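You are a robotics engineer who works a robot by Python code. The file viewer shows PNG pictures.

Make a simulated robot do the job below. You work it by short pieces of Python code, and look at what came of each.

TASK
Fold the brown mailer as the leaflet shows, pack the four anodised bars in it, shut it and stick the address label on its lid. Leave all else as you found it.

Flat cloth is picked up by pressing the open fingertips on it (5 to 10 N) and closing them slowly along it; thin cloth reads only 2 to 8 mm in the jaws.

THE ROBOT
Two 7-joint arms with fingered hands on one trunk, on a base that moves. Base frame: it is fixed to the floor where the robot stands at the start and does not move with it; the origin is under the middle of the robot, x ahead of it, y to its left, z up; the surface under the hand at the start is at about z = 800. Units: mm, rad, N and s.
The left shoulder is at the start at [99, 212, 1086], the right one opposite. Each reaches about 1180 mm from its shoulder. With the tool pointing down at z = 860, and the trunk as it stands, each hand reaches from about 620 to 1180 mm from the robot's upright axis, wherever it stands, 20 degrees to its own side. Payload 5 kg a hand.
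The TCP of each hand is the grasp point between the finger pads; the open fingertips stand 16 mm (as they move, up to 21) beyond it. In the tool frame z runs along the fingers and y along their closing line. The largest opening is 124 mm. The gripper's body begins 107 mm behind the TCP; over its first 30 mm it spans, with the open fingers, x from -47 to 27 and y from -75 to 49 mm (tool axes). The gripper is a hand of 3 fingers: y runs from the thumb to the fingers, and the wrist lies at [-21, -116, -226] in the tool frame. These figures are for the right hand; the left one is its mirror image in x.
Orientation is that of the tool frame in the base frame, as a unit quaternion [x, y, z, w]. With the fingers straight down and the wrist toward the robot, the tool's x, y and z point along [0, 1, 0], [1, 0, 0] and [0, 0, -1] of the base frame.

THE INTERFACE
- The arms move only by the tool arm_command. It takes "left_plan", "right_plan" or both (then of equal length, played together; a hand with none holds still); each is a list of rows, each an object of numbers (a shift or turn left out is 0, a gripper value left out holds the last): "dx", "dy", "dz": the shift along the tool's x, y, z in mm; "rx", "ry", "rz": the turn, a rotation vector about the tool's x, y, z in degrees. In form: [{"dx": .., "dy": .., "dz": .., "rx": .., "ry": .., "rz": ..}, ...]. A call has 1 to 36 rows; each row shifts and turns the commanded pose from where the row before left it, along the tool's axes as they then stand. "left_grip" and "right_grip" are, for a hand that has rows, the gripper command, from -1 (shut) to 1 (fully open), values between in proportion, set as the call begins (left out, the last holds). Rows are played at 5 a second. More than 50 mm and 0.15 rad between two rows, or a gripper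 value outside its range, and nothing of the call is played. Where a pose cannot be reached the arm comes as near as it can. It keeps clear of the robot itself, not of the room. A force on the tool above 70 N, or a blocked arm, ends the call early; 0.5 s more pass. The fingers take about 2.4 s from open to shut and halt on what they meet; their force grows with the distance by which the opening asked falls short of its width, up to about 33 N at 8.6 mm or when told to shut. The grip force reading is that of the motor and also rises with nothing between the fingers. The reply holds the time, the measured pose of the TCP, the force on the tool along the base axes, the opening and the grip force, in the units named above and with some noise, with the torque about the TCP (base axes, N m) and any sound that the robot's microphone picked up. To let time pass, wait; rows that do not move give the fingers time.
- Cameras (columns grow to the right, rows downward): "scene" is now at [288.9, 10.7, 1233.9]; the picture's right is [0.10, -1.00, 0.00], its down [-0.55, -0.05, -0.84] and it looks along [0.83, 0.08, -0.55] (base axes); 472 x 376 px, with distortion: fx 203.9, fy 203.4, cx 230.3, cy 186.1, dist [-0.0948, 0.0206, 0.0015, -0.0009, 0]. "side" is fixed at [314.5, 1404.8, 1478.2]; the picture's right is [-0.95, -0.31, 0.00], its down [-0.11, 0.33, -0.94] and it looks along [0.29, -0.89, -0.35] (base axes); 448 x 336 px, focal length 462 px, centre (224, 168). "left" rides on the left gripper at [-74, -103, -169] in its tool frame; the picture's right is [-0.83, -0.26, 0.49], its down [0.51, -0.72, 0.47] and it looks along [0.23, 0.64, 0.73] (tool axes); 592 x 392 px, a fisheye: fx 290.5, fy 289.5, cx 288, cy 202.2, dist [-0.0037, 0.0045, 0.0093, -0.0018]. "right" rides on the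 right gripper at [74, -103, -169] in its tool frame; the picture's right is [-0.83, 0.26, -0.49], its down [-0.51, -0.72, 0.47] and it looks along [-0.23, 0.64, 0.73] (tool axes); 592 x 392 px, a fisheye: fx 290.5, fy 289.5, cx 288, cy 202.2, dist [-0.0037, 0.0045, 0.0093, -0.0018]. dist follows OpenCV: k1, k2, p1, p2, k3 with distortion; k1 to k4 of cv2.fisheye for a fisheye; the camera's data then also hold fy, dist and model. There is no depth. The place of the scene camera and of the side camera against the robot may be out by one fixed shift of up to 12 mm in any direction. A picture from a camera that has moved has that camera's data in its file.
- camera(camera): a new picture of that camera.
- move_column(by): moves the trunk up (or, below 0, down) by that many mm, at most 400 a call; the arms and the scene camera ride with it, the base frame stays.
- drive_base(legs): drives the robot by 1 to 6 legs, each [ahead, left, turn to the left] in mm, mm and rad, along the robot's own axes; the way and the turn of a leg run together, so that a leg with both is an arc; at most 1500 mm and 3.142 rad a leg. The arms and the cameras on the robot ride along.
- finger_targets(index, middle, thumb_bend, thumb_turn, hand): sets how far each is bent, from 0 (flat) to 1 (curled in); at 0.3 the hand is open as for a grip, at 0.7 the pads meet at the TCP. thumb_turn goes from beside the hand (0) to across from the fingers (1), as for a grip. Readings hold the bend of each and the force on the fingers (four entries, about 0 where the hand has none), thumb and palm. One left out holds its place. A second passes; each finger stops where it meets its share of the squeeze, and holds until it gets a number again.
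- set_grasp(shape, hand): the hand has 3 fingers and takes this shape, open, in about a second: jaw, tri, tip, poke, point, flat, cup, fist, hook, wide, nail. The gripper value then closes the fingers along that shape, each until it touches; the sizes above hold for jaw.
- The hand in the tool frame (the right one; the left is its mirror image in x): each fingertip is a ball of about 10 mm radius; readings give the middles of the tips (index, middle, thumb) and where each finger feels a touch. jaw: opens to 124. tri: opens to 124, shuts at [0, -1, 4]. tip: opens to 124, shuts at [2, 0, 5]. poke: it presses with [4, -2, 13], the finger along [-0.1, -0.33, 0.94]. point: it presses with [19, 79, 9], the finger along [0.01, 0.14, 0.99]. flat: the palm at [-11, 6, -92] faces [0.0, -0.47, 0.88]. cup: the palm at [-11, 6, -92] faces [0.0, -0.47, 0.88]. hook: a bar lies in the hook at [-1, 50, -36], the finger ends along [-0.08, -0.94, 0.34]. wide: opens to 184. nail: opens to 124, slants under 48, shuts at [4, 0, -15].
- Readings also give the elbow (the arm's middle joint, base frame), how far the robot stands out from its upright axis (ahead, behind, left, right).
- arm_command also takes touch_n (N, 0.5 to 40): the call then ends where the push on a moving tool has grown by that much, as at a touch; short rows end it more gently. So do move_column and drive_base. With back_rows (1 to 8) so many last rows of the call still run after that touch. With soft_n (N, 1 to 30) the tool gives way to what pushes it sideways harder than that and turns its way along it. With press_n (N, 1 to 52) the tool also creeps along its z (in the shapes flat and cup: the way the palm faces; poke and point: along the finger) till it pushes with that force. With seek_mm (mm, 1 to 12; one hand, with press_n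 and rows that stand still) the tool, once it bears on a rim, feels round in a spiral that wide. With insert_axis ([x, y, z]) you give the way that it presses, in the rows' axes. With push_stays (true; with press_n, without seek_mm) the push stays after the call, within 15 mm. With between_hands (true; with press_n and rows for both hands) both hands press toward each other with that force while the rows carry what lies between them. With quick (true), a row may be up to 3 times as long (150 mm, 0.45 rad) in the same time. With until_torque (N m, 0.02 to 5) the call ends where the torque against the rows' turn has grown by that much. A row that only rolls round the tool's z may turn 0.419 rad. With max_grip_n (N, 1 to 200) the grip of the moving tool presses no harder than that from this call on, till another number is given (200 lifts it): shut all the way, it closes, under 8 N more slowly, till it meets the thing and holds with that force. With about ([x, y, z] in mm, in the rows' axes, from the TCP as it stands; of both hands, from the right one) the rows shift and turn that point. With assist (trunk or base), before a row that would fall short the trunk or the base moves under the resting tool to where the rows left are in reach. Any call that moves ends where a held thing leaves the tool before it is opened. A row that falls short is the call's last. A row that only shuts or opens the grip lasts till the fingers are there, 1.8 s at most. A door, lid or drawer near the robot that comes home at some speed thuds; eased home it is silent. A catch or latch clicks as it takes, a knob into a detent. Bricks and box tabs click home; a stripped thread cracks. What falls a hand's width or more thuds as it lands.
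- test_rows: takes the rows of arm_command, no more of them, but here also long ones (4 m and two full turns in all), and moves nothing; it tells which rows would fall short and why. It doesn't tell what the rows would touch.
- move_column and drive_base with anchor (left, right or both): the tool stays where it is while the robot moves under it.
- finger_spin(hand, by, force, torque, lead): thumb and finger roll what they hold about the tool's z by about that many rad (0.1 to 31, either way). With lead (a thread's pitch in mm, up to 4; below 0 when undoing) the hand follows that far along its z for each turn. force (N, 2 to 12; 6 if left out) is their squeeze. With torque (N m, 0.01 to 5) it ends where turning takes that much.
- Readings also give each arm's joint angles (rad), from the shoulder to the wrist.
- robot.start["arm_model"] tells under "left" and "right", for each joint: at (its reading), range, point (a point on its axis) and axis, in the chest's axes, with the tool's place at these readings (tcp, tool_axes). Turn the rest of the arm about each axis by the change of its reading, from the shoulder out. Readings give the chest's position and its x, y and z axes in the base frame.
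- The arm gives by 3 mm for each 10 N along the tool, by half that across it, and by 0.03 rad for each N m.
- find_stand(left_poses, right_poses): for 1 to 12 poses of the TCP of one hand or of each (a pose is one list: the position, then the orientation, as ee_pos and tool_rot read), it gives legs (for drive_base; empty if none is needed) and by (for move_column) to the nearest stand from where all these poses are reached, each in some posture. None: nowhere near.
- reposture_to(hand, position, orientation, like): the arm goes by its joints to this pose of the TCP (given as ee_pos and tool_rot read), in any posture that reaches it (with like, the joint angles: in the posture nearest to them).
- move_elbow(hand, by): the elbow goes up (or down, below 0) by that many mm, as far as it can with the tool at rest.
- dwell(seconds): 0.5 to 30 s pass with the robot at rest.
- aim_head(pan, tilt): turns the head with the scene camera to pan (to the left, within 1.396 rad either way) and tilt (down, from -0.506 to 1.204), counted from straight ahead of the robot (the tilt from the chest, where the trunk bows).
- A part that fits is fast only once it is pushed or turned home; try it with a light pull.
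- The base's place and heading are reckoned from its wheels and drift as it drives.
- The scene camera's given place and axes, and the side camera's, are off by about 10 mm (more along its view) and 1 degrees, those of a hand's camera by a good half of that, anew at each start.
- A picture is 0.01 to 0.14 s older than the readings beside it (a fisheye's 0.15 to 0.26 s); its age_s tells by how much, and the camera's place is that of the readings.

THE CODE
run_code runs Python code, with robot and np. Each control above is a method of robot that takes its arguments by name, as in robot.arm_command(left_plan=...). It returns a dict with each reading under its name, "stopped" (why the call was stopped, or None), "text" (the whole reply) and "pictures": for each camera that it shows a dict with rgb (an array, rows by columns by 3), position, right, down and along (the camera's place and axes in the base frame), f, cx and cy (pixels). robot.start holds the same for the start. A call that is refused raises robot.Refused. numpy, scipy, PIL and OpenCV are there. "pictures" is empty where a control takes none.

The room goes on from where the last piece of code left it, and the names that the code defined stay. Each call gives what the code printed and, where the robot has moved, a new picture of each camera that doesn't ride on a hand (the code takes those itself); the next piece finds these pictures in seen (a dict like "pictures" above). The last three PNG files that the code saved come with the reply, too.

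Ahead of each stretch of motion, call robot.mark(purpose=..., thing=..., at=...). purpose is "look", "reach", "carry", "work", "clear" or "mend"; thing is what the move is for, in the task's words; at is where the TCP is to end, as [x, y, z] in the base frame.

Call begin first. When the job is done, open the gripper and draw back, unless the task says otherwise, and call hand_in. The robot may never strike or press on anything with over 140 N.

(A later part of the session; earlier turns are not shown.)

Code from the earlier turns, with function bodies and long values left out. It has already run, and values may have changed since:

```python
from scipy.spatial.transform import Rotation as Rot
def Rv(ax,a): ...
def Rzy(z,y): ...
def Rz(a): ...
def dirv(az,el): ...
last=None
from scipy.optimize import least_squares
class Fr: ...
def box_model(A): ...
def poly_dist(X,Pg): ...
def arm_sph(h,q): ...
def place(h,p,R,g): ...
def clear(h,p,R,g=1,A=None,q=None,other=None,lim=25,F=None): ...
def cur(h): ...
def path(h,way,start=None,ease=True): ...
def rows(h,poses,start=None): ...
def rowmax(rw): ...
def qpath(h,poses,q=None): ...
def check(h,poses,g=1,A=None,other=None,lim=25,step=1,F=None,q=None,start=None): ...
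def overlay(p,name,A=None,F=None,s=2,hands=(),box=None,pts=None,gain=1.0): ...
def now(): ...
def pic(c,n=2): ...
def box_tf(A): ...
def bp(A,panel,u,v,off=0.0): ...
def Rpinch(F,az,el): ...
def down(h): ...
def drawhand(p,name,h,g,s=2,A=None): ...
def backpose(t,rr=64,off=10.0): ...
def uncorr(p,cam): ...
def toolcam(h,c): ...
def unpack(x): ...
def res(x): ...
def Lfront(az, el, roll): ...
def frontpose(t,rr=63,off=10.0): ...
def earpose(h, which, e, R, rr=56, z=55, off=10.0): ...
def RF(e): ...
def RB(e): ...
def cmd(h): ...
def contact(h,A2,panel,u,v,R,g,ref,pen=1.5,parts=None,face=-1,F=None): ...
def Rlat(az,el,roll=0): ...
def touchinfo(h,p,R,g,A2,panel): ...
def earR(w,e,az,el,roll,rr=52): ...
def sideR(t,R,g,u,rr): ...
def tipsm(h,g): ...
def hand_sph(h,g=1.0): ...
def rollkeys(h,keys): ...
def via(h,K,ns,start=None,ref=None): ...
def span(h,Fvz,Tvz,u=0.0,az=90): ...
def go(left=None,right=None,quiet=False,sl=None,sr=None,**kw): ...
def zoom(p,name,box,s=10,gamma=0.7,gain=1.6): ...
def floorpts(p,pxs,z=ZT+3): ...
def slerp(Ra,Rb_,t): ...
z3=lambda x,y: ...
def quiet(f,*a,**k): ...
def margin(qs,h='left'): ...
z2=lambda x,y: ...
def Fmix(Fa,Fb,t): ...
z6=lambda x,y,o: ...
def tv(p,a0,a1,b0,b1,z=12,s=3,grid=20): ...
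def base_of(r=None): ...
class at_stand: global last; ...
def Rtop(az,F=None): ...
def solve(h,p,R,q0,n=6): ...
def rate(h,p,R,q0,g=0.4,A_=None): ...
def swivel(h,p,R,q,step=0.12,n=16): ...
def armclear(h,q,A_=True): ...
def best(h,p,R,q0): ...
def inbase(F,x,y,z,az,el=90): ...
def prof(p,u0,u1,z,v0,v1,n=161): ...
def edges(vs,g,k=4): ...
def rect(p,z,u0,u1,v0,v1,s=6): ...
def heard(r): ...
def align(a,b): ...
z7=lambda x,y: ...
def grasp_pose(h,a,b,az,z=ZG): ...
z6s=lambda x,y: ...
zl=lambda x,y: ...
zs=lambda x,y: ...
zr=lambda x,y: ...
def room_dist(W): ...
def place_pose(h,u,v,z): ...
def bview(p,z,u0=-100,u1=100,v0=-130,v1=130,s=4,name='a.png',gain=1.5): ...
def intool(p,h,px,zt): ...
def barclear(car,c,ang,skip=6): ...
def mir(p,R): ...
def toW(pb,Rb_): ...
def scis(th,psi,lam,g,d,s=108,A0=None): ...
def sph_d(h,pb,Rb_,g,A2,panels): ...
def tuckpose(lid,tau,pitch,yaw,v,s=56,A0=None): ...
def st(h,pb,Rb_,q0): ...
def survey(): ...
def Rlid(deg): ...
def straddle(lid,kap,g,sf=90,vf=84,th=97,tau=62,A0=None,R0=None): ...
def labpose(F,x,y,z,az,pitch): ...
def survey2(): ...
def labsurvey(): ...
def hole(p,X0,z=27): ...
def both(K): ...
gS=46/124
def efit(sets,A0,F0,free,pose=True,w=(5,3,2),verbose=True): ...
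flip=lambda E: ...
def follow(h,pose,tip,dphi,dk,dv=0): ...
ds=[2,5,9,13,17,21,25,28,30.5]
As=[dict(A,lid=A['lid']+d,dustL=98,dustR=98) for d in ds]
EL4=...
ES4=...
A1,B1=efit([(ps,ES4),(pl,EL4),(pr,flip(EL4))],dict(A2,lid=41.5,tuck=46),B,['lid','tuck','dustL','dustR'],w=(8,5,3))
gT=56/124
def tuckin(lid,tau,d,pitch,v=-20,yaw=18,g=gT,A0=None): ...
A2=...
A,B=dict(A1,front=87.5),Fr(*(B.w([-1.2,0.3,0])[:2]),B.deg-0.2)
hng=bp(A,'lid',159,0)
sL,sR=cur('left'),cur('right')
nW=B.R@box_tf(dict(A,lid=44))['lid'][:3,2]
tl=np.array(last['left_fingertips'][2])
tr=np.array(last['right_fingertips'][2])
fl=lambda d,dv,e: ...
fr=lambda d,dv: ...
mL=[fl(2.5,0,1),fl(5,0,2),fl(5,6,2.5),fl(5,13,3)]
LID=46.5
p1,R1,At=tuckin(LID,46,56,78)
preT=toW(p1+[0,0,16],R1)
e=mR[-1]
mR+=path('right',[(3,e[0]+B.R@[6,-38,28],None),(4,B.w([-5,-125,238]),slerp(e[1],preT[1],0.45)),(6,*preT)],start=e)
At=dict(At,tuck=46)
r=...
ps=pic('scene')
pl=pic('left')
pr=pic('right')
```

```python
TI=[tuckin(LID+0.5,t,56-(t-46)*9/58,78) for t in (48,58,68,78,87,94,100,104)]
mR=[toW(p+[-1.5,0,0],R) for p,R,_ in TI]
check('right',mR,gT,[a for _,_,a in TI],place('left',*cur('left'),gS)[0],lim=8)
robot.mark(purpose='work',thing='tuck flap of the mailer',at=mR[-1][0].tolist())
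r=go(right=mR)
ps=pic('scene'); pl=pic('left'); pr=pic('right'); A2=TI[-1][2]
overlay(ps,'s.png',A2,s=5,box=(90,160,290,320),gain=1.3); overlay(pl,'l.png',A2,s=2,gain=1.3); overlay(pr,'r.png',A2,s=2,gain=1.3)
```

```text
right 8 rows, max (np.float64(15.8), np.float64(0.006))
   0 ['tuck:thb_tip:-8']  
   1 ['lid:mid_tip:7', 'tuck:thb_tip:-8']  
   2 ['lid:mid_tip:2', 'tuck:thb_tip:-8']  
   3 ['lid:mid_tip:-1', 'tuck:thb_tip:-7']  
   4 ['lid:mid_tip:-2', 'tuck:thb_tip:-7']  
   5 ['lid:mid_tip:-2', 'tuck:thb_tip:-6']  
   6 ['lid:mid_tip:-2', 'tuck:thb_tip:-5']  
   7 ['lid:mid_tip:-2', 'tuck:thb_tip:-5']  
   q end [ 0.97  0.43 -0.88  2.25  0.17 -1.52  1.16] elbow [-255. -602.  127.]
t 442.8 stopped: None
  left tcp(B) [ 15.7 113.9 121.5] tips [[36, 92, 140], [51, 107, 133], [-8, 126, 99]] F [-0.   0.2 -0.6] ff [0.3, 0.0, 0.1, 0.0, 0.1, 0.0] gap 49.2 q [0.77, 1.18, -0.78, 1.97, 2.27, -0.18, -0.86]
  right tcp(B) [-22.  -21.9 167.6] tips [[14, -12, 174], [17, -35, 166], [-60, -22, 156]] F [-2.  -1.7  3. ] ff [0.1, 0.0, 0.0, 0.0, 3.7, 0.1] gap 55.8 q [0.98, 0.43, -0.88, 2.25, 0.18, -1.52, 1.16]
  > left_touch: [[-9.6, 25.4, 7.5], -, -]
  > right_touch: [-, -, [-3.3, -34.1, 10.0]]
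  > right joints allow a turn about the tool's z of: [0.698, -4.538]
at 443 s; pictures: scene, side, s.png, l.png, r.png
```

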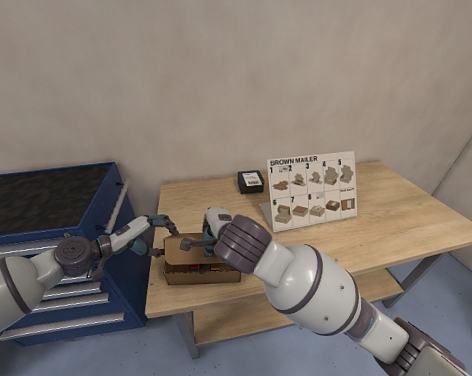

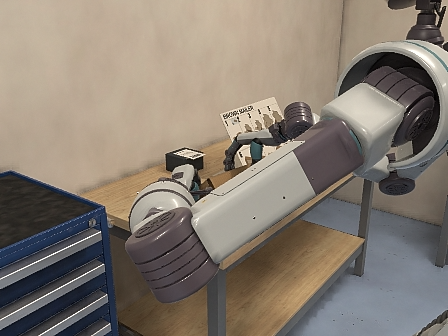

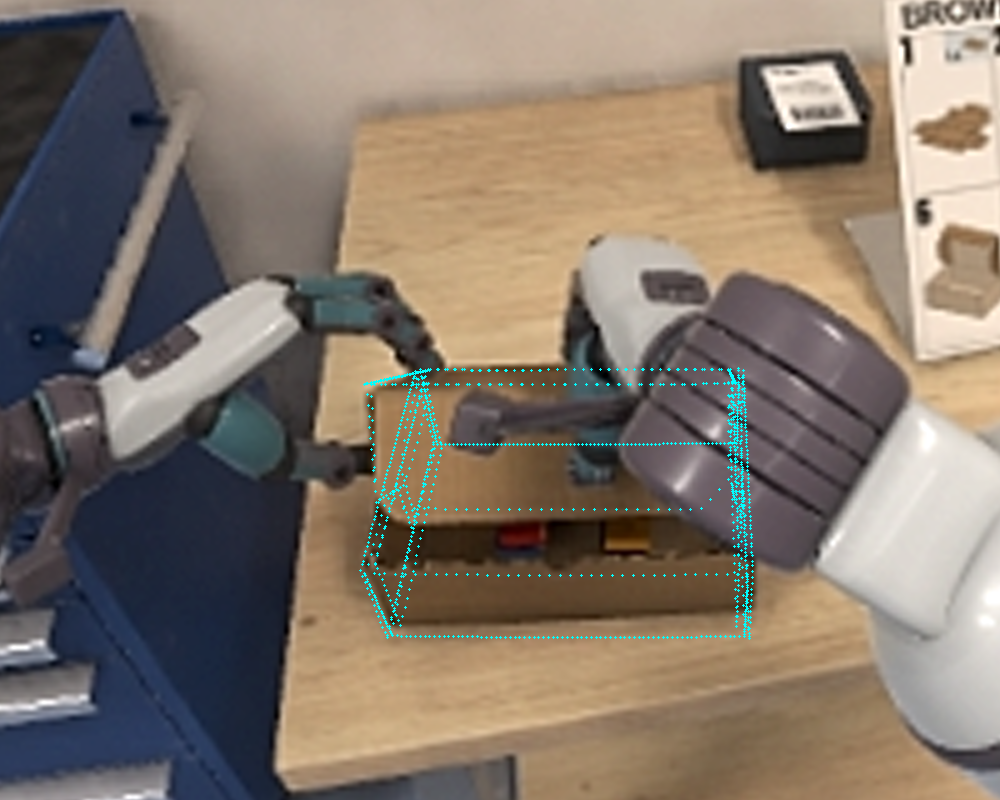

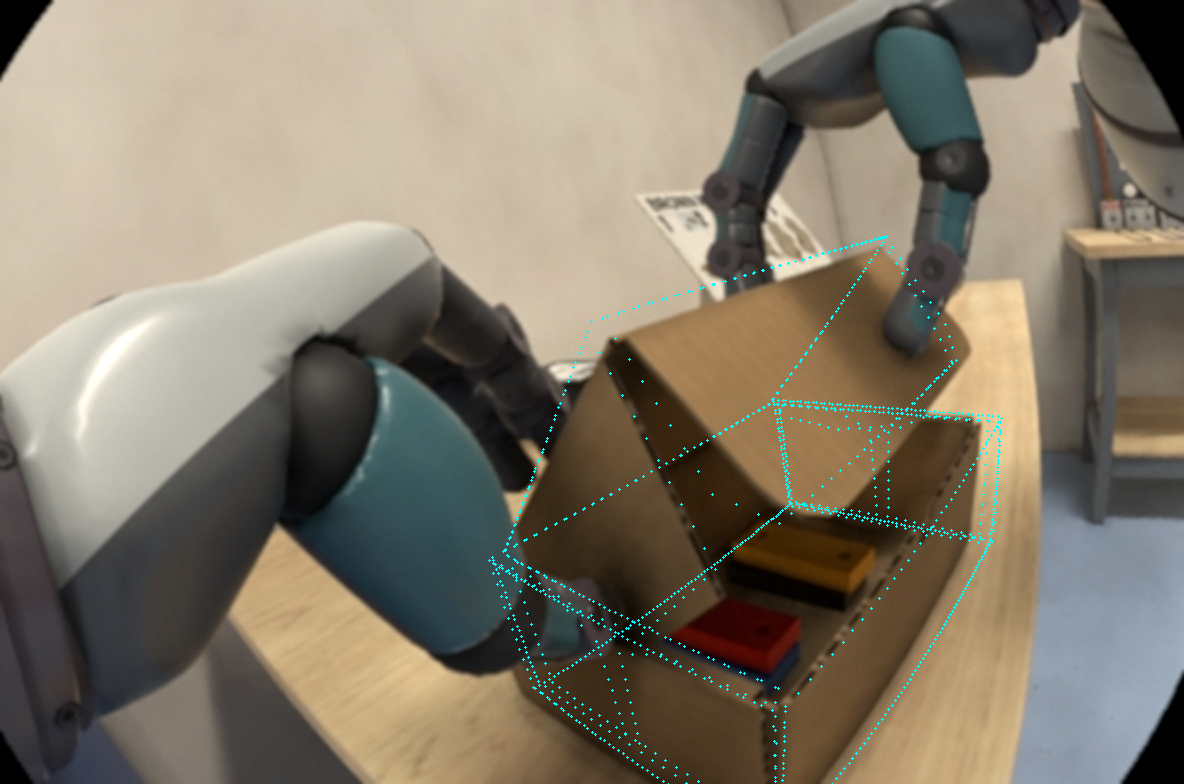

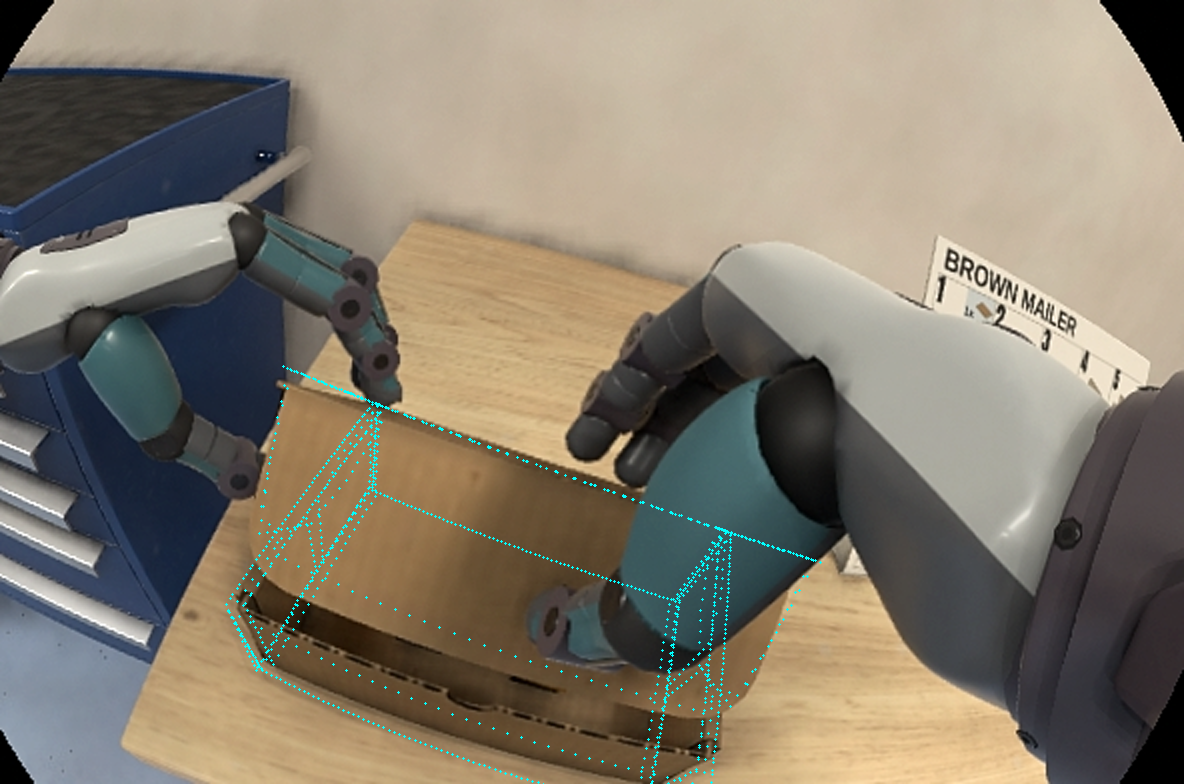

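```python
Bg=Fr(*(B.w([14,0,0])[:2]),B.deg+1.5)
EL5=[('dustL',(303,108),(278,180)),('dustL',(300,108),(250,108)),('front',(-159,-100),(-159,-20)),('front',(-159,110),(-159,20)),('front',(-80,-115.5),(-159,-115.5)),('tuck',(383,88),(383,-80)),('tuck',(310,104),(365,104)),('lid',(307,100),(307,20)),('front',(-76,20),(-76,-115))]
ER5=[('front',(-159,-100),(-159,-20)),('front',(-159,110),(-159,20)),('tuck',(383,88),(383,-80)),('tuck',(310,104),(365,104)),('front',(-76,110),(-76,-20))]
ES5=[('tuck',(383,88),(383,-60)),('front',(-76,115),(-76,-115)),('front',(-80,115.5),(-159,115.5)),('front',(-80,-115.5),(-159,-115.5))]
A1,B1=efit([(ps,ES5),(pl,EL5),(pr,ER5)],dict(A2,lid=53,tuck=88),Bg,['lid','tuck','front'],w=(10,6,4,3))
overlay(pl,'l.png',A1,F=B1,s=2,gain=1.3); overlay(pr,'r.png',A1,F=B1,s=2,gain=1.3)
for h in ('left','right'):
    p,R=cur(h); Mi=np.linalg.inv(box_tf(A1)['lid']); tp=B1.l(np.array(last[h+'_fingertips'])@R.T+p); print(np.round(tp@Mi[:3,:3].T+Mi[:3,3]-[159,0,1.5]).tolist())
Mi=np.linalg.inv(box_tf(A1)['tuck']); print(np.round(tp@Mi[:3,:3].T+Mi[:3,3]-[307,0,1.5]).tolist())
print('tip',np.round(bp(A1,'tuck',383,0)),'wall top',np.round(bp(A1,'front',-159,0)))
```

```text
shift [-5.   1.1] 1.26 {'lid': 50.4, 'tuck': 85.6, 'front': 86.9} res [ 0.3  0.9  0.9 -1.1  0.5  1.   2.6 -0.2 -0.1 -2.3  1.2  0.9  0.  -1.3  1.8  0.6 -1.6  1.8]
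[[75.0, 90.0, -9.0], [59.0, 104.0, -15.0], [79.0, 125.0, 49.0]]
[[117.0, -13.0, -16.0], [111.0, -36.0, -12.0], [161.0, -19.0, 47.0]]
[[-19.0, -13.0, 29.0], [-15.0, -36.0, 36.0], [48.0, -19.0, -9.0]]
tip [-84.   0. 130.] wall top [-82.   0.  83.]
at 443 s; pictures: l.png, r.png
```

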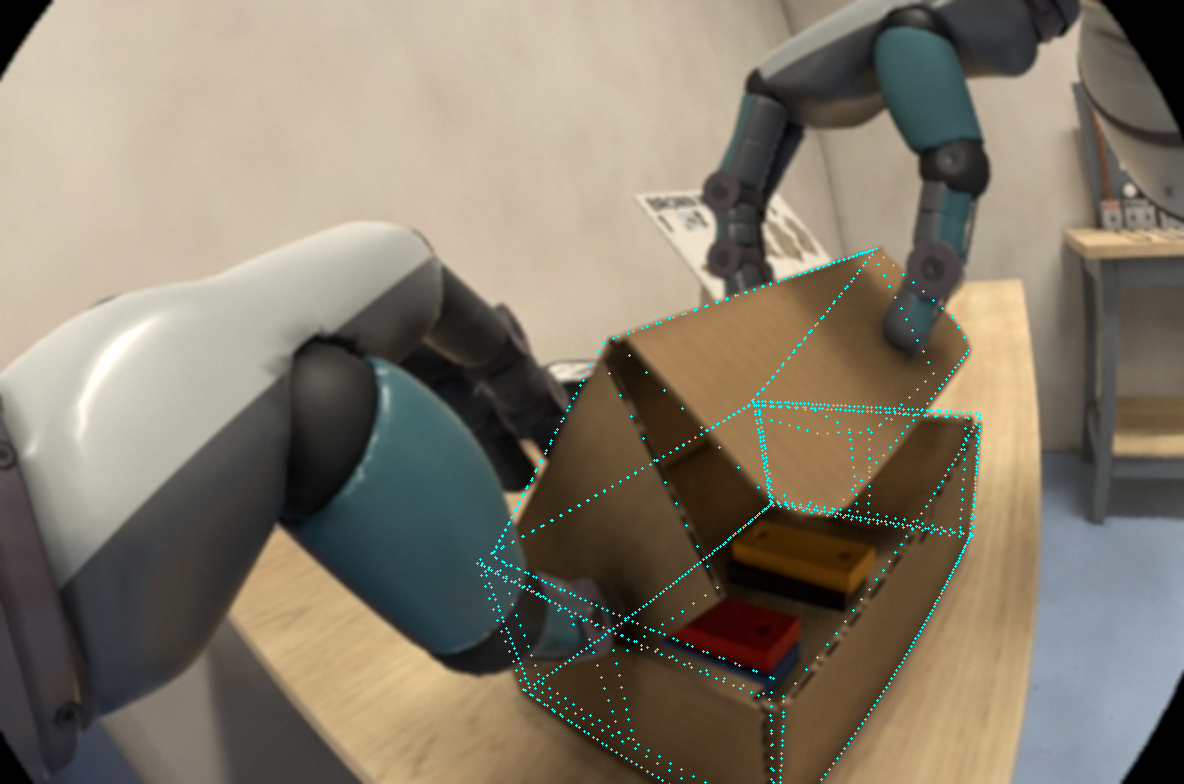

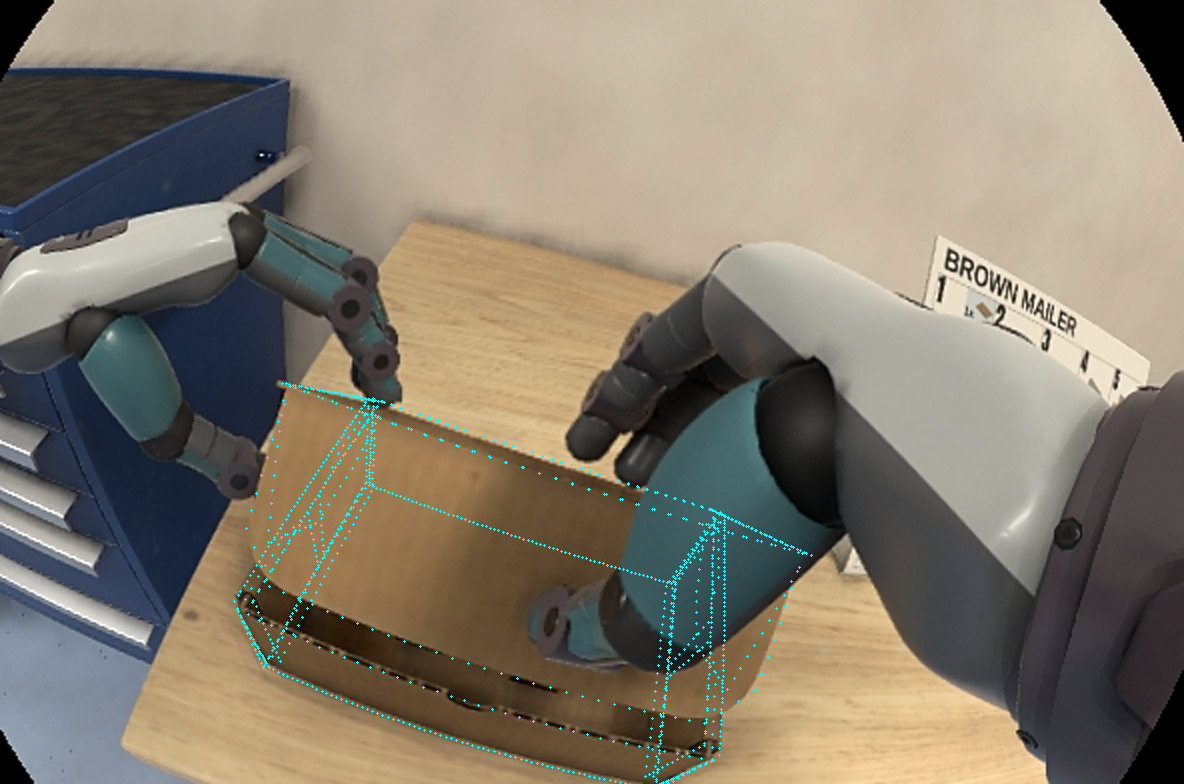

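```python
A,B=dict(A1,dustL=90,dustR=90),B1; hng=bp(A,'lid',159,0)
TP=np.array(last['right_fingertips'])
def straddle2(lid,tau,d,sf=111,gap=50,v=-19,yaw=18,pen=1.0):
    "middle finger on the lid at sf, thumb on the tuck flap at about d"
    A2=dict(A,lid=lid,tuck=tau); tp=TP.copy(); dg=(TP[:2,1].mean()-TP[2,1]-20-gap)/2; tp[:2,1]-=dg; tp[2,1]+=dg
    def f(x):
        y=dirv(0,90-x[3]); R=Rv(y,np.radians(yaw))@Rzy(dirv(0,-x[3]),y); W=tp@R.T+x[:3]
        Ml=np.linalg.inv(box_tf(A2)['lid']); Mt=np.linalg.inv(box_tf(A2)['tuck'])
        m=Ml[:3,:3]@W[1]+Ml[:3,3]-[159,0,1.5]; t=Mt[:3,:3]@W[2]+Mt[:3,3]-[307,0,1.5]
        f.R,f.m,f.t=R,m,t
        return [m[2]+11.5-pen,t[2]+9.5-pen,t[1]-v,0.1*(m[0]-sf),0.1*(t[0]-d)]
    s=least_squares(f,[-20,-20,160,78.]); f(s.x); return s.x[:3],f.R,A2,(round(s.x[3]),np.round(f.m),np.round(f.t))
K2=[straddle2(l,t,d) for l,t,d in ((51.5,92,47),(53,98,46),(55,103,45),(57,105,45))]
for k in K2: print(np.round(k[0]),k[3],'tip',np.round(bp(k[2],'tuck',383,0)))
print(np.round(B.l(cur('right')[0])))
mR=path('right',[(2,*toW(*K2[0][:2]))]+[(1,*toW(*k[:2])) for k in K2[1:]],ease=False)
check('right',mR,50/124,None,place('left',*cur('left'),gS)[0],lim=20)
robot.mark(purpose='work',thing='tuck flap of the mailer',at=mR[-1][0].tolist())
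r=go(right=mR,right_grip=50/62-1)
ps=pic('scene'); pl=pic('left'); pr=pic('right'); A2=K2[-1][2]
A1,B1=efit([(ps,ES5),(pl,EL5),(pr,ER5)],A2,B,['lid','tuck'],w=(12,7,4,3))
print('tip',np.round(bp(A1,'tuck',383,0)))
overlay(pl,'l.png',A1,F=B1,s=2,gain=1.3); overlay(pr,'r.png',A1,F=B1,s=2,gain=1.3)
```

```text
[-33. -19. 163.] (73, array([112., -32., -10.]), array([ 46., -19.,  -8.])) tip [-79.   0. 121.]
[-33. -19. 157.] (69, array([110., -32., -11.]), array([ 47., -19.,  -9.])) tip [-73.   0. 112.]
[-34. -19. 151.] (64, array([108., -32., -11.]), array([ 49., -19.,  -9.])) tip [-68.   0. 104.]
[-35. -19. 145.] (61, array([107., -32., -11.]), array([ 50., -19.,  -9.])) tip [-66.   0.  97.]
[-32. -21. 168.]
right 5 rows, max (np.float64(6.7), np.float64(0.078))
   q end [ 0.85  0.51 -0.97  2.28 -0.18 -1.23  1.18] elbow [-316. -623.  108.]
t 444.3 stopped: None
  left tcp(B) [ 12.3 112.6 121.2] tips [[32, 90, 140], [47, 104, 133], [-11, 125, 99]] F [ 0.4 -0.1 -0.2] ff [0.0, 0.0, 0.0, 0.1, 0.0, 0.0] gap 49.4 q [0.77, 1.18, -0.78, 1.97, 2.27, -0.18, -0.86]
  right tcp(B) [-32.9 -16.  146.3] tips [[-2, -6, 162], [1, -30, 155], [-64, -15, 126]] F [-2.9  0.1  2.4] ff [0.0, 0.1, 0.0, 0.0, 3.0, 0.0] gap 50.6 q [0.85, 0.5, -0.97, 2.27, -0.18, -1.23, 1.18]
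  > right_touch: [-, -, [-3.0, -32.8, 12.2]]
  > right joints allow a turn about the tool's z of: [1.745, -5.934]
shift [14.8  4.3] 1.93 {'lid': 61.4, 'tuck': 89.3} res [ 0.6  0.3  0.8  0.3  1.2  1.1 -2.1  0.8 -1.  -0.5  0.8  0.2 -0.7  0.7  1.4  2.7 -1.6  1.4]
tip [-86.   0.  95.]
at 444 s; pictures: scene, side, l.png, r.png
```

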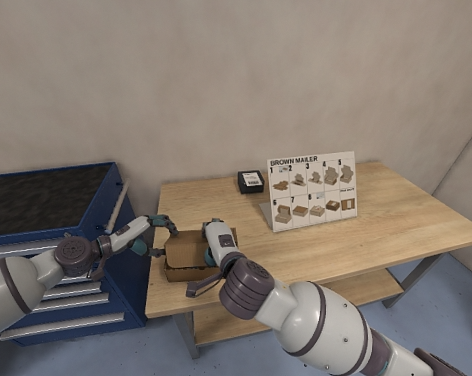

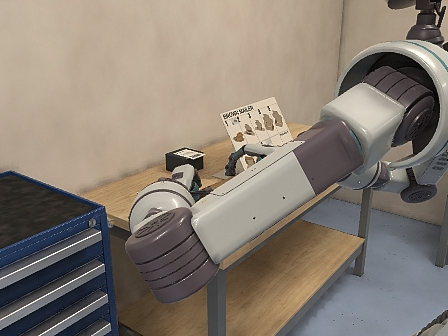

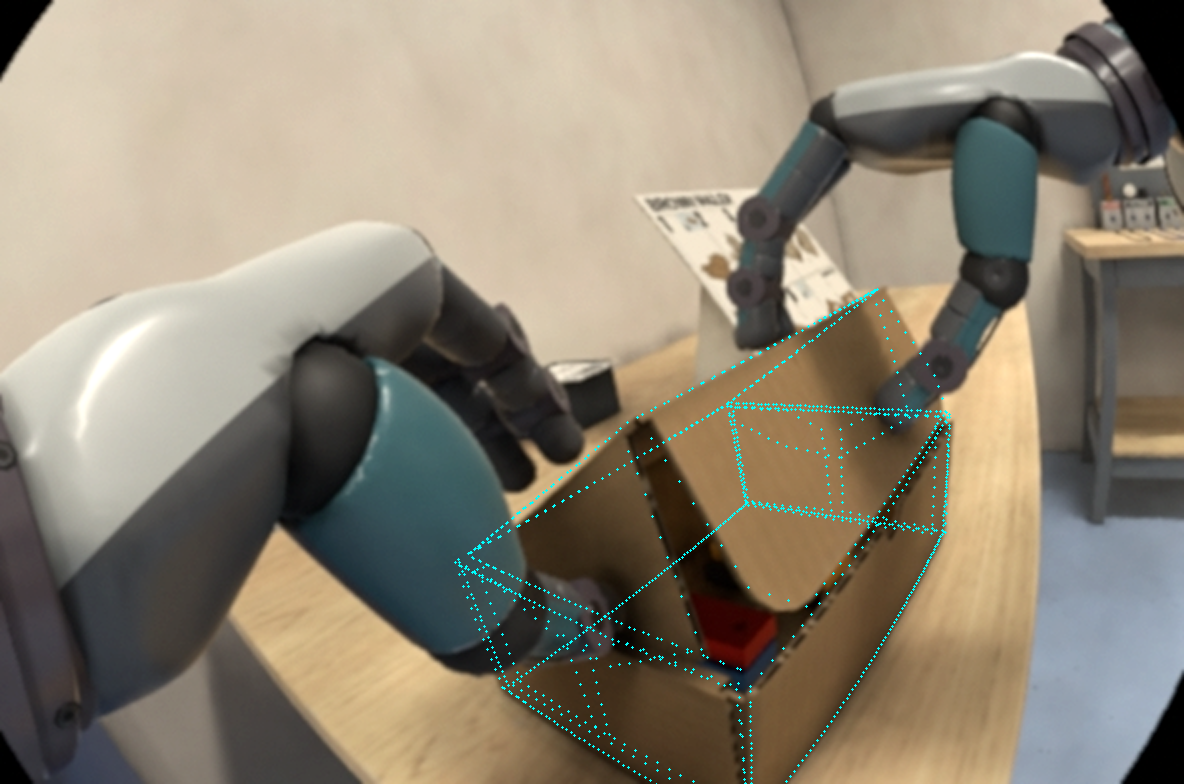

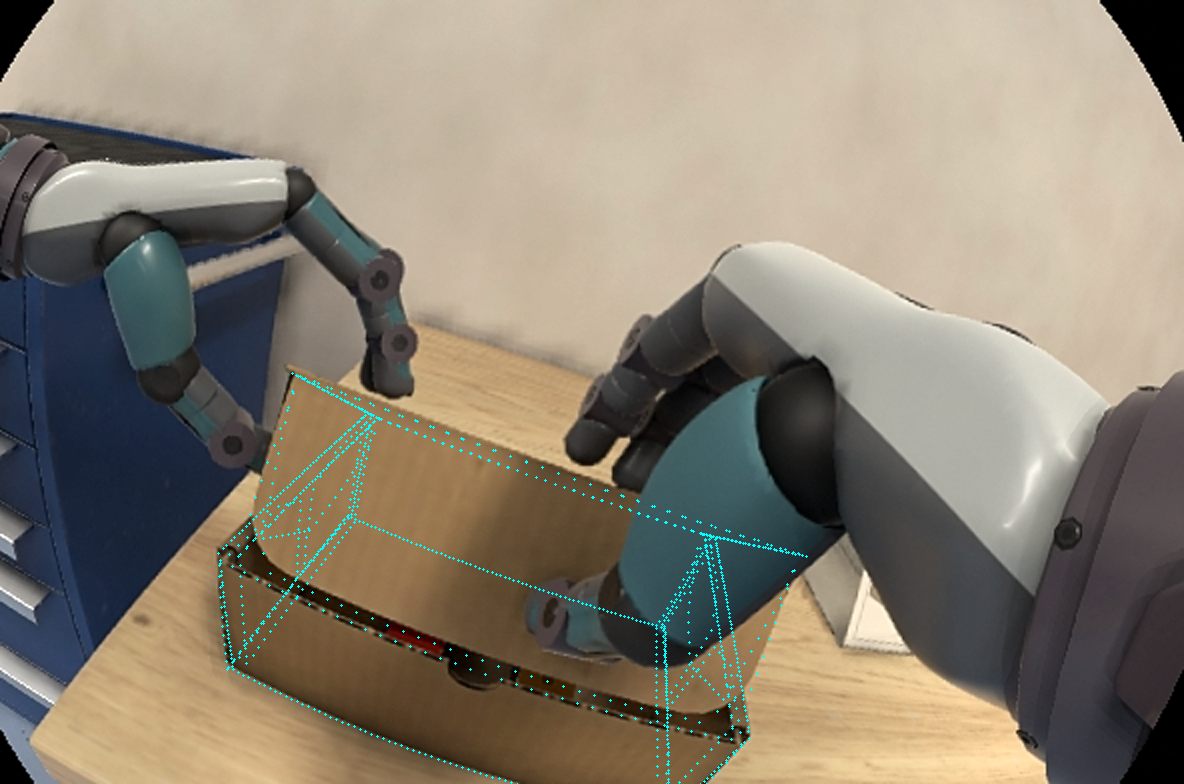

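```python
A,B=A1,B1; hng=bp(A,'lid',159,0); PG=box_model(A)
p0,R0=cur('left'); Rc=B.R.T@R0; print(np.round(Rc,2),np.round(B.l(p0)),np.round(B.l(cur('right')[0])))
othR=np.vstack([place('right',*cur('right'),50/124)[0],arm_sph('right',np.array(last['right_joint angles']))])
qLn=np.array(last['left_joint angles']); gl=49/124
S_,nm=hand_sph('left',gl); res=[]
for kap in (0,-15,-30,-45):
  for yaw in (0,-15,-30,-45):
    R=Rz(np.radians(yaw))@Rlid(kap)@Rc; tip=tipsm('left',gl)[2]
    for u in np.arange(140,80,-1.):
        p=np.array([u,15,48])-R@tip; X=S_[:,:3]@R.T+p
        d={k:poly_dist(X,PG[k])-S_[:,3] for k in ('back','lid','stripL','outL')}; k=min(d,key=lambda k:d[k].min())
        if d[k].min()<=0: break
    i=d[k].argmin(); q,t=st('left',p,R,qLn)
    print(kap,yaw,round(np.degrees(Rot.from_matrix(R@Rc.T).magnitude())),u,k,nm[i],np.round(X[i]),t,np.round(q,1),clear('left',*toW(p,R),gl,None,q,othR,30))
```

```text
[[ 0.7   0.68  0.22]
 [ 0.63 -0.44 -0.64]
 [-0.34  0.59 -0.73]] [  1. 108. 121.] [-48. -19. 146.]
0 0 0 129.0 lid cam [-21. 123. 167.] j5:0.74 [ 1.1  0.8 -1.   1.6  2.1 -0.2 -0.8] []
0 -15 15 105.0 lid thb [97. 57. 85.] j5:0.64 [ 1.1  0.7 -0.9  1.5  2.2 -0.6 -1. ] []
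0 -30 30 94.0 lid thb [97. 57. 85.] j5:0.59 [ 1.1  0.7 -0.9  1.3  2.3 -0.9 -1.1] ['cart:arm:24']
0 -45 45 91.0 back thb_tip [89.  9. 43.] j5:0.58 [ 1.2  0.6 -0.9  1.1  2.3 -1.3 -1.2] ['cart:arm:26']
-15 0 15 104.0 lid thb [96. 53. 89.] j5:0.75 [ 1.3  0.9 -1.3  1.6  2.1 -0.3 -0.4] []
-15 -15 21 95.0 back thb [97. 48. 81.] j5:0.68 [ 1.2  0.8 -1.1  1.4  2.2 -0.6 -0.7] []
-15 -30 33 90.0 back thb_tip [90. 15. 48.] j5:0.63 [ 1.3  0.7 -1.   1.2  2.2 -1.  -0.9] ['cart:arm:28']
-15 -45 47 92.0 back thb_tip [89. 10. 43.] j5:0.62 [ 1.3  0.5 -1.   1.   2.2 -1.3 -1. ] []
-30 0 30 95.0 back thb [95. 34. 67.] j5:0.73 [ 1.5  0.8 -1.4  1.5  2.1 -0.4 -0.2] []
-30 -15 33 90.0 back thb_tip [90. 15. 48.] j5:0.68 [ 1.4  0.7 -1.2  1.3  2.2 -0.8 -0.4] []
-30 -30 42 92.0 back thb_tip [89. 10. 42.] j5:0.65 [ 1.4  0.6 -1.2  1.1  2.2 -1.1 -0.6] []
-30 -45 54 93.0 back thb_tip [89. 11. 42.] j6:0.64 [ 1.4  0.5 -1.2  0.9  2.2 -1.4 -0.8] []
-45 0 45 90.0 back thb_tip [90. 15. 48.] j5:0.67 [ 1.5  0.8 -1.5  1.4  2.2 -0.6 -0. ] ['bench:mid_tip:21']
-45 -15 47 91.0 back thb_tip [88. 10. 43.] j5:0.65 [ 1.5  0.7 -1.3  1.2  2.2 -0.9 -0.3] ['bench:mid_tip:21']
-45 -30 54 93.0 back thb_tip [89. 11. 43.] j5:0.64 [ 1.5  0.5 -1.3  1.   2.2 -1.2 -0.5] ['bench:mid_tip:21']
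-45 -45 63 94.0 back thb_tip [89. 12. 43.] j6:0.52 [ 1.5  0.4 -1.3  0.7  2.2 -1.5 -0.7] ['bench:mid_tip:21']
at 444 s; pictures: none, as the robot has not moved
```

```python
Rbk=Rz(np.radians(-14))@Rlid(-28)@Rc; tip=tipsm('left',gl)[2]; Rbw=B.R@Rbk
way=[(2,B.w([-8,142,116]),slerp(R0,Rbw,0.1),tip),(4,B.w([85,148,112]),slerp(R0,Rbw,0.6),tip),(3,B.w([114,75,78]),Rbw,tip),(2,B.w([104,18,52]),Rbw,tip),(2,B.w([89.5,12,48]),Rbw,tip)]
mL=path('left',way)
check('left',mL,gl,A,othR,lim=12)
p,R=cur('right'); TP=np.array(last['right_fingertips']); tp=B.l(TP@R.T+p); Mi=np.linalg.inv(box_tf(A)['tuck']); tc=tp@Mi[:3,:3].T+Mi[:3,3]-[307,0,1.5]; print(np.round(tc))
def thumbat(lid,tau,d,pitch,off,v=-19,yaw=18):
    A2=dict(A,lid=lid,tuck=tau); y=dirv(0,90-pitch); R=Rv(y,np.radians(yaw))@Rzy(dirv(0,-pitch),y)
    p=bp(A2,'tuck',307+d,v,off)-R@TP[2]; Ml=np.linalg.inv(box_tf(A2)['lid'])
    return p,R,A2,np.round((TP@R.T+p)@Ml[:3,:3].T+Ml[:3,3]-[159,0,1.5]).tolist()
Rr=B.R.T@R; pit=np.degrees(np.arccos(Rr[2,1])); print('pitch',pit)
for l,t,d,pi_ in ((61,89,tc[2,0],pit),(60.5,96,tc[2,0]-1,pit),(60,104,tc[2,0]-2,pit)):
    k=thumbat(l,t,d,pi_,tc[2,2]); print(np.round(k[0]),k[3],np.round(bp(k[2],'tuck',383,0)))
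```

```text
left 13 rows, max (np.float64(36.6), np.float64(0.089))
   0 ['dustL:thb_tip:6', 'outL:thb_tip:9', 'stripL:thb_tip:9']  
   8 ['cart:arm:11']  
   11 ['back:thb:3', 'lid:thb:6']  
   12 ['back:thb:-1', 'lid:thb:1']  
   q end [ 1.3   0.74 -1.14  1.36  2.09 -0.75 -0.41] elbow [-43. 271. 269.]
[[-18.  -9.  23.]
 [-13. -34.  29.]
 [ 46. -17. -11.]]
pitch 60.96806538327247
[-48. -20. 147.] [[125.0, -10.0, -18.0], [119.0, -34.0, -13.0], [160.0, -19.0, 46.0]] [-86.   0.  96.]
[-43. -20. 146.] [[120.0, -10.0, -18.0], [114.0, -34.0, -13.0], [154.0, -19.0, 46.0]] [-78.   0.  93.]
[-37. -20. 144.] [[115.0, -10.0, -19.0], [108.0, -34.0, -14.0], [148.0, -19.0, 45.0]] [-68.   0.  90.]
at 444 s; pictures: none, as the robot has not moved
```

```python
way=[(2,B.w([-10,132,124]),slerp(R0,Rbw,0.1),tip),(3,B.w([55,105,138]),slerp(R0,Rbw,0.5),tip),(3,B.w([112,45,98]),slerp(R0,Rbw,0.9),tip),(2,B.w([106,12,54]),Rbw,tip),(2,B.w([89.5,8,48]),Rbw,tip)]
mL=path('left',way)
check('left',mL,gl,A,othR,lim=16)
cl=min(min((room_dist(arm_sph('left',q)[:,:3])['cart']-arm_sph('left',q)[:,3])) for q,e in qpath('left',mL)); print('cart',cl)
if cl>25:
    robot.mark(purpose='reach',thing='back wall of the mailer',at=mL[-1][0].tolist())
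    r=go(left=mL)
    sr0=cmd('right'); base=thumbat(61.4,89.3,46,pit,-11,v=-17)[0]; off=B.l(sr0[0])-base; print(off)
    K3=[thumbat(l,t,d,pit,-11,v=-17) for l,t,d in ((61,93,46),(60.5,97,45),(60,101,45),(60,105,44))]
    mR=[toW(k[0]+off,k[1]) for k in K3]
    robot.mark(purpose='work',thing='tuck flap of the mailer',at=mR[-1][0].tolist())
    r=go(right=mR,sr=sr0)
    ps=pic('scene'); pl=pic('left'); pr=pic('right'); A2=K3[-1][2]
    A1,B1=efit([(ps,ES5),(pr,ER5)],A2,B,['lid','tuck'],w=(10,6,4,3))
    print('tip',np.round(bp(A1,'tuck',383,0)))
    overlay(pl,'l.png',A1,F=B1,s=2,gain=1.3); overlay(pr,'r.png',A1,F=B1,s=2,gain=1.3); overlay(pr,'r2.png',None,s=3,gain=1.5,box=(80,160,430,392))
```

```text
left 12 rows, max (np.float64(36.6), np.float64(0.08))
   0 ['dustL:thb_tip:1', 'outL:thb_tip:11', 'stripL:thb_tip:11', 'inL:thb_tip:12']  
   1 ['lid:thb_tip:13', 'dustL:thb_tip:8']  
   2 ['lid:thb_tip:6', 'dustL:thb_tip:6']  
   3 ['lid:thb_tip:7', 'dustL:thb_tip:7']  
   9 ['back:thb:15']  
   10 ['back:thb:5', 'lid:thb:7']  
   11 ['back:thb:-1', 'lid:thb:1']  
   q end [ 1.33  0.74 -1.18  1.36  2.13 -0.73 -0.42] elbow [-39. 271. 276.]
cart 31.76516119987957
t 447.4 stopped: None
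  left tcp(B) [117.9 -10.8  59.9] tips [[136, -40, 68], [150, -29, 54], [93, 11, 50]] F [4.5 1.5 2. ] ff [0.0, 0.0, 0.0, 0.0, 3.9, 0.0] gap 47.7 q [1.33, 0.75, -1.19, 1.36, 2.13, -0.73, -0.42]
  right tcp(B) [-47.9 -20.8 144.3] tips [[-16, -11, 160], [-13, -36, 153], [-78, -20, 123]] F [-2.2  0.3  1.5] ff [0.1, 0.1, 0.1, 0.1, 3.0, 0.0] gap 48.2 q [0.85, 0.5, -0.97, 2.27, -0.18, -1.23, 1.18]
  > left_touch: [-, -, [-6.7, -53.0, -17.3]]
  > right_touch: [-, -, [-4.1, -30.8, 12.1]]
  > left joints allow a turn about the tool's z of: [1.571, -3.491]
[ 0.44094481 -2.94730198 -1.73509077]
t 448.7 stopped: None
  left tcp(B) [117.6  -9.9  59.7] tips [[136, -39, 67], [150, -28, 54], [91, 10, 51]] F [ 6.3  1.5 -0.7] ff [0.0, 0.0, 0.0, 0.0, 5.8, 0.1] gap 48.7 q [1.33, 0.74, -1.19, 1.36, 2.13, -0.73, -0.43]
  right tcp(B) [-37.6 -19.8 142.8] tips [[-6, -9, 158], [-2, -33, 151], [-69, -18, 122]] F [-4.  -1.9  2.2] ff [0.0, 0.0, 0.0, 0.1, 3.9, 0.0] gap 50.6 q [0.87, 0.52, -0.96, 2.24, -0.13, -1.17, 1.17]
  > left_touch: [-, -, [-7.7, -52.6, -17.3]]
  > right_touch: [-, -, [-2.3, -30.1, 9.4]]
  > right joints allow a turn about the tool's z of: [1.745, -5.934]
shift [2.5 1.5] 1.09 {'lid': 60.1, 'tuck': 103.8} res [-0.  -0.3  0.6  0.1  0.8 -1.4 -0.   0.2  0.4]
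tip [-68.   0.  90.]
at 449 s; pictures: scene, side, l.png, r.png, r2.png
```

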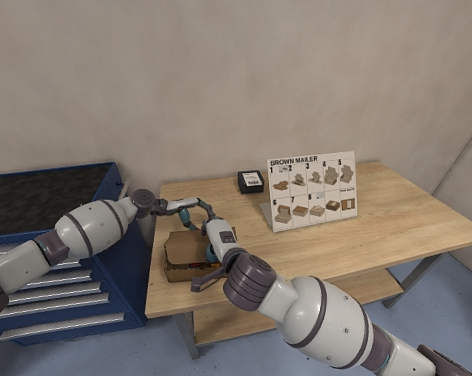

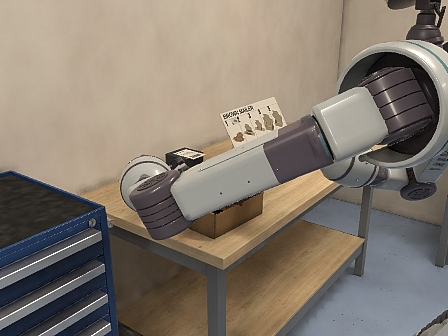

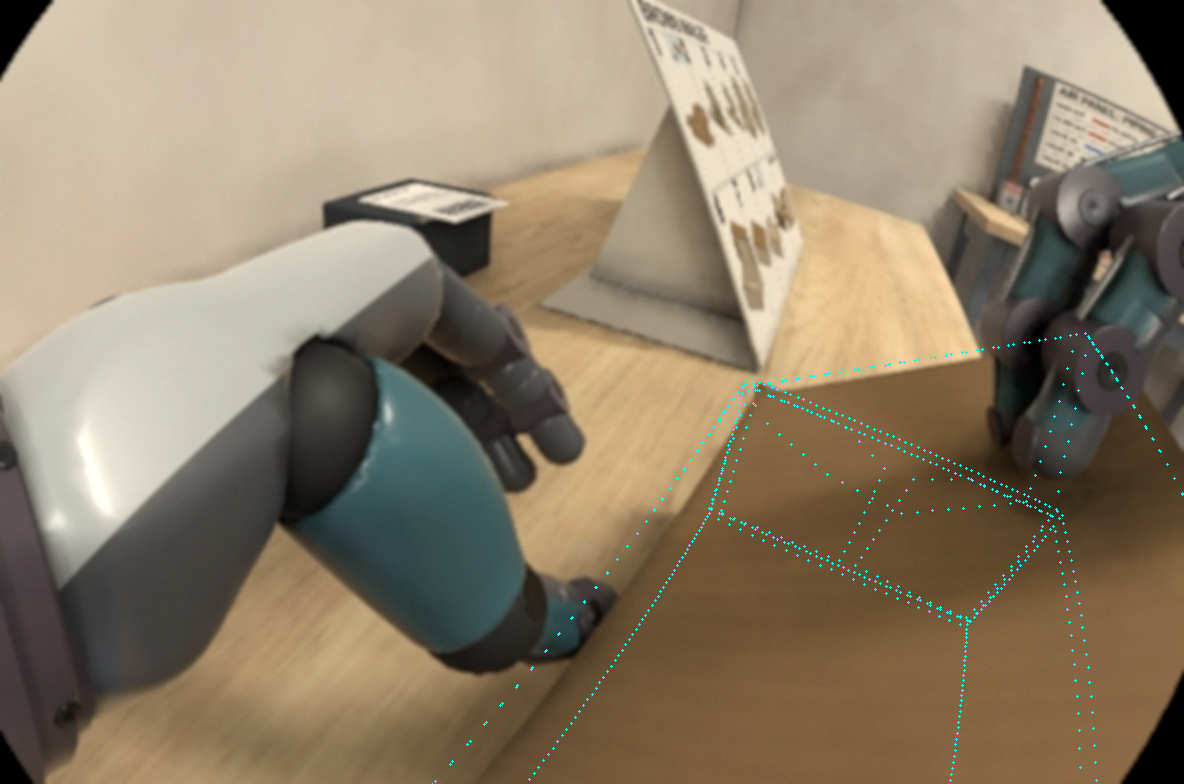

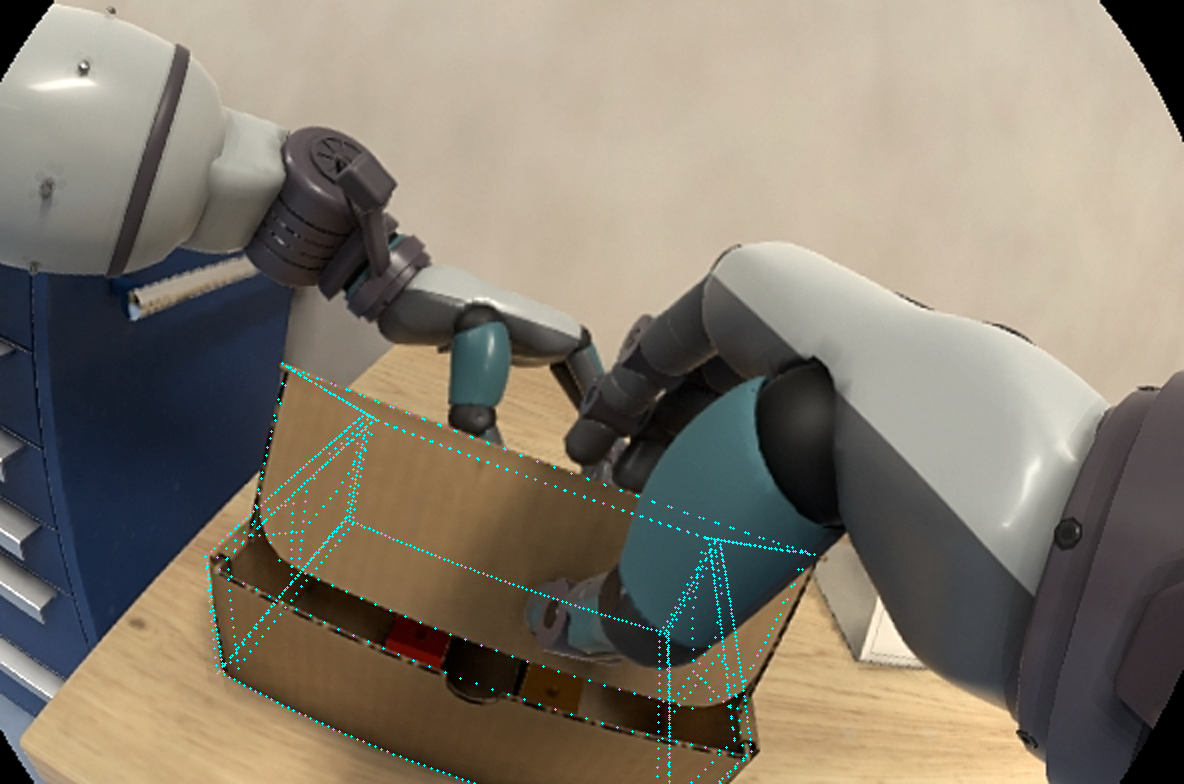

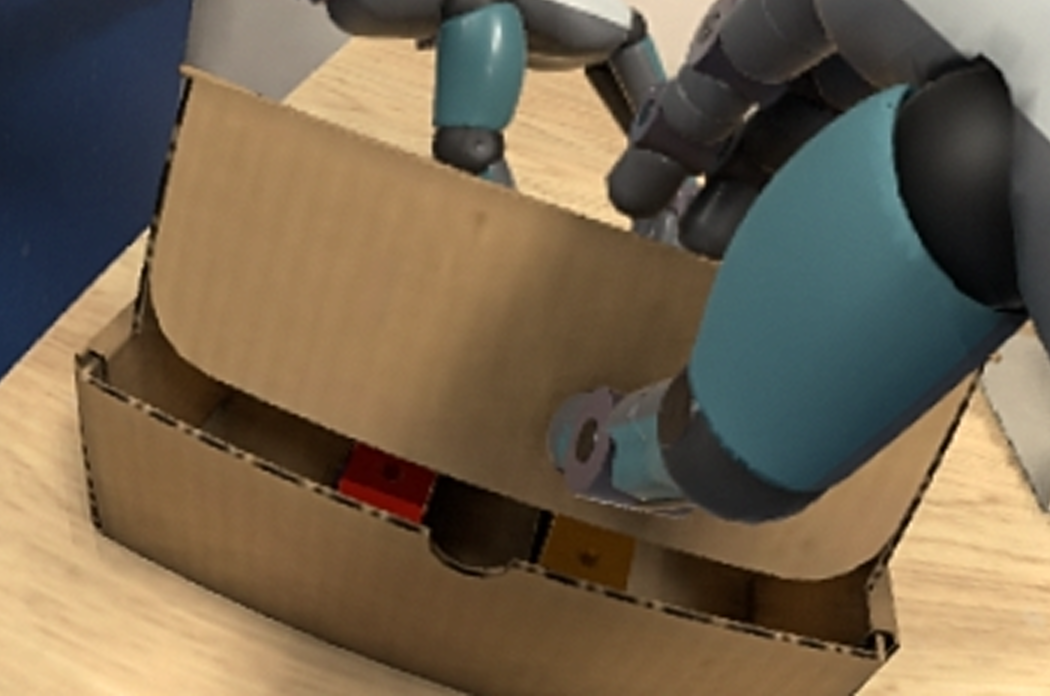

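```python
A,B=A1,Fr(*(B1.w([-1.5,0,0])[:2]),B1.deg); hng=bp(A,'lid',159,0)
TP=np.array(last['right_fingertips']); sr0=mR[-1]
tm=TP[1]; tt=TP[2]
Mi=np.linalg.inv(box_tf(A)['lid']); p,R=cur('right'); print(np.round(B.l(TP@R.T+p)@Mi[:3,:3].T+Mi[:3,3]-[159,0,1.5]))
def fingerat(lid,s,pitch,tip,n=-10.0,v=-34,yaw=18):
    A2=dict(A,lid=lid); y=dirv(0,90-pitch); R=Rv(y,np.radians(yaw))@Rzy(dirv(0,-pitch),y)
    return bp(A2,'lid',159+s,v,n)-R@tip,R,A2
m1=[follow('right',sr0,tt,d,d*0.5) for d in (2.5,5,7.5)]
m1=[(p+B.R@[-k,0,0.3*k],R) for (p,R),k in zip(m1,(0.7,1.5,3))]
for p,R in m1: print(np.round(B.l(TP@R.T+p)).tolist())
A2=dict(A,lid=A['lid']+7.5); Mi=np.linalg.inv(box_tf(A2)['lid']); p,R=m1[-1]; lc=B.l(TP@R.T+p)@Mi[:3,:3].T+Mi[:3,3]-[159,0,1.5]; print(np.round(lc))
m2=[fingerat(l,lc[1,0],pi_,tm,v=lc[1,1]) for l,pi_ in ((70.5,62),(73,68),(76,74))]
for p,R,_ in m2: print(np.round(TP@R.T+p).tolist())
mR=m1+[toW(p,R) for p,R,_ in m2]
print(rowmax(rows('right',mR,sr0)))
robot.mark(purpose='work',thing='lid of the mailer',at=toW(*fingerat(92.4,lc[1,0],74,tm)[:2])[0].tolist())
r=go(right=mR,sr=sr0)
ps=pic('scene'); pl=pic('left'); pr=pic('right'); A2=dict(m2[-1][2],tuck=93)
overlay(pl,'l.png',None,s=2,gain=1.3); overlay(pr,'r.png',A2,s=2,gain=1.3); overlay(pr,'r2.png',None,s=3,gain=1.5,box=(80,160,430,392))
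```

```text
[[115. -11. -17.]
 [108. -35. -13.]
 [149. -19.  48.]]
[[-9.0, -12.0, 153.0], [-5.0, -36.0, 146.0], [-71.0, -20.0, 115.0]]
[[-12.0, -12.0, 148.0], [-8.0, -36.0, 141.0], [-73.0, -20.0, 109.0]]
[[-15.0, -12.0, 143.0], [-11.0, -36.0, 136.0], [-75.0, -20.0, 102.0]]
[[113. -12. -14.]
 [106. -36. -10.]
 [150. -20.  48.]]
[[-18.0, -12.0, 139.0], [-13.0, -36.0, 132.0], [-81.0, -21.0, 103.0]]
[[-19.0, -12.0, 135.0], [-15.0, -36.0, 128.0], [-85.0, -21.0, 106.0]]
[[-20.0, -12.0, 130.0], [-18.0, -36.0, 122.0], [-89.0, -21.0, 109.0]]
(np.float64(6.3), np.float64(0.105))
t 450.6 stopped: None
  left tcp(B) [113.9 -15.2  58.7] tips [[132, -44, 66], [146, -34, 53], [84, 6, 50]] F [ 0.4 -0.1 -0.2] ff [0.1, 0.0, 0.1, 0.0, 0.9, 0.1] gap 49.8 q [1.33, 0.75, -1.19, 1.37, 2.13, -0.72, -0.42]
  right tcp(B) [-54.4 -21.6 123.1] tips [[-20, -11, 132], [-17, -36, 124], [-87, -20, 109]] F [1.2 0.  3.7] ff [0.1, 3.7, 0.1, 0.0, 0.0, 0.0] gap 49.6 q [0.92, 0.51, -0.94, 2.23, 0.12, -1.3, 1.14]
  > left_touch: [-, -, [-6.4, -47.3, 8.8]]
  > right_touch: [-, [-20.8, 33.5, 15.4], -]
  > right joints allow a turn about the tool's z of: [1.396, -5.585]
at 451 s; pictures: scene, side, l.png, r.png, r2.png
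```

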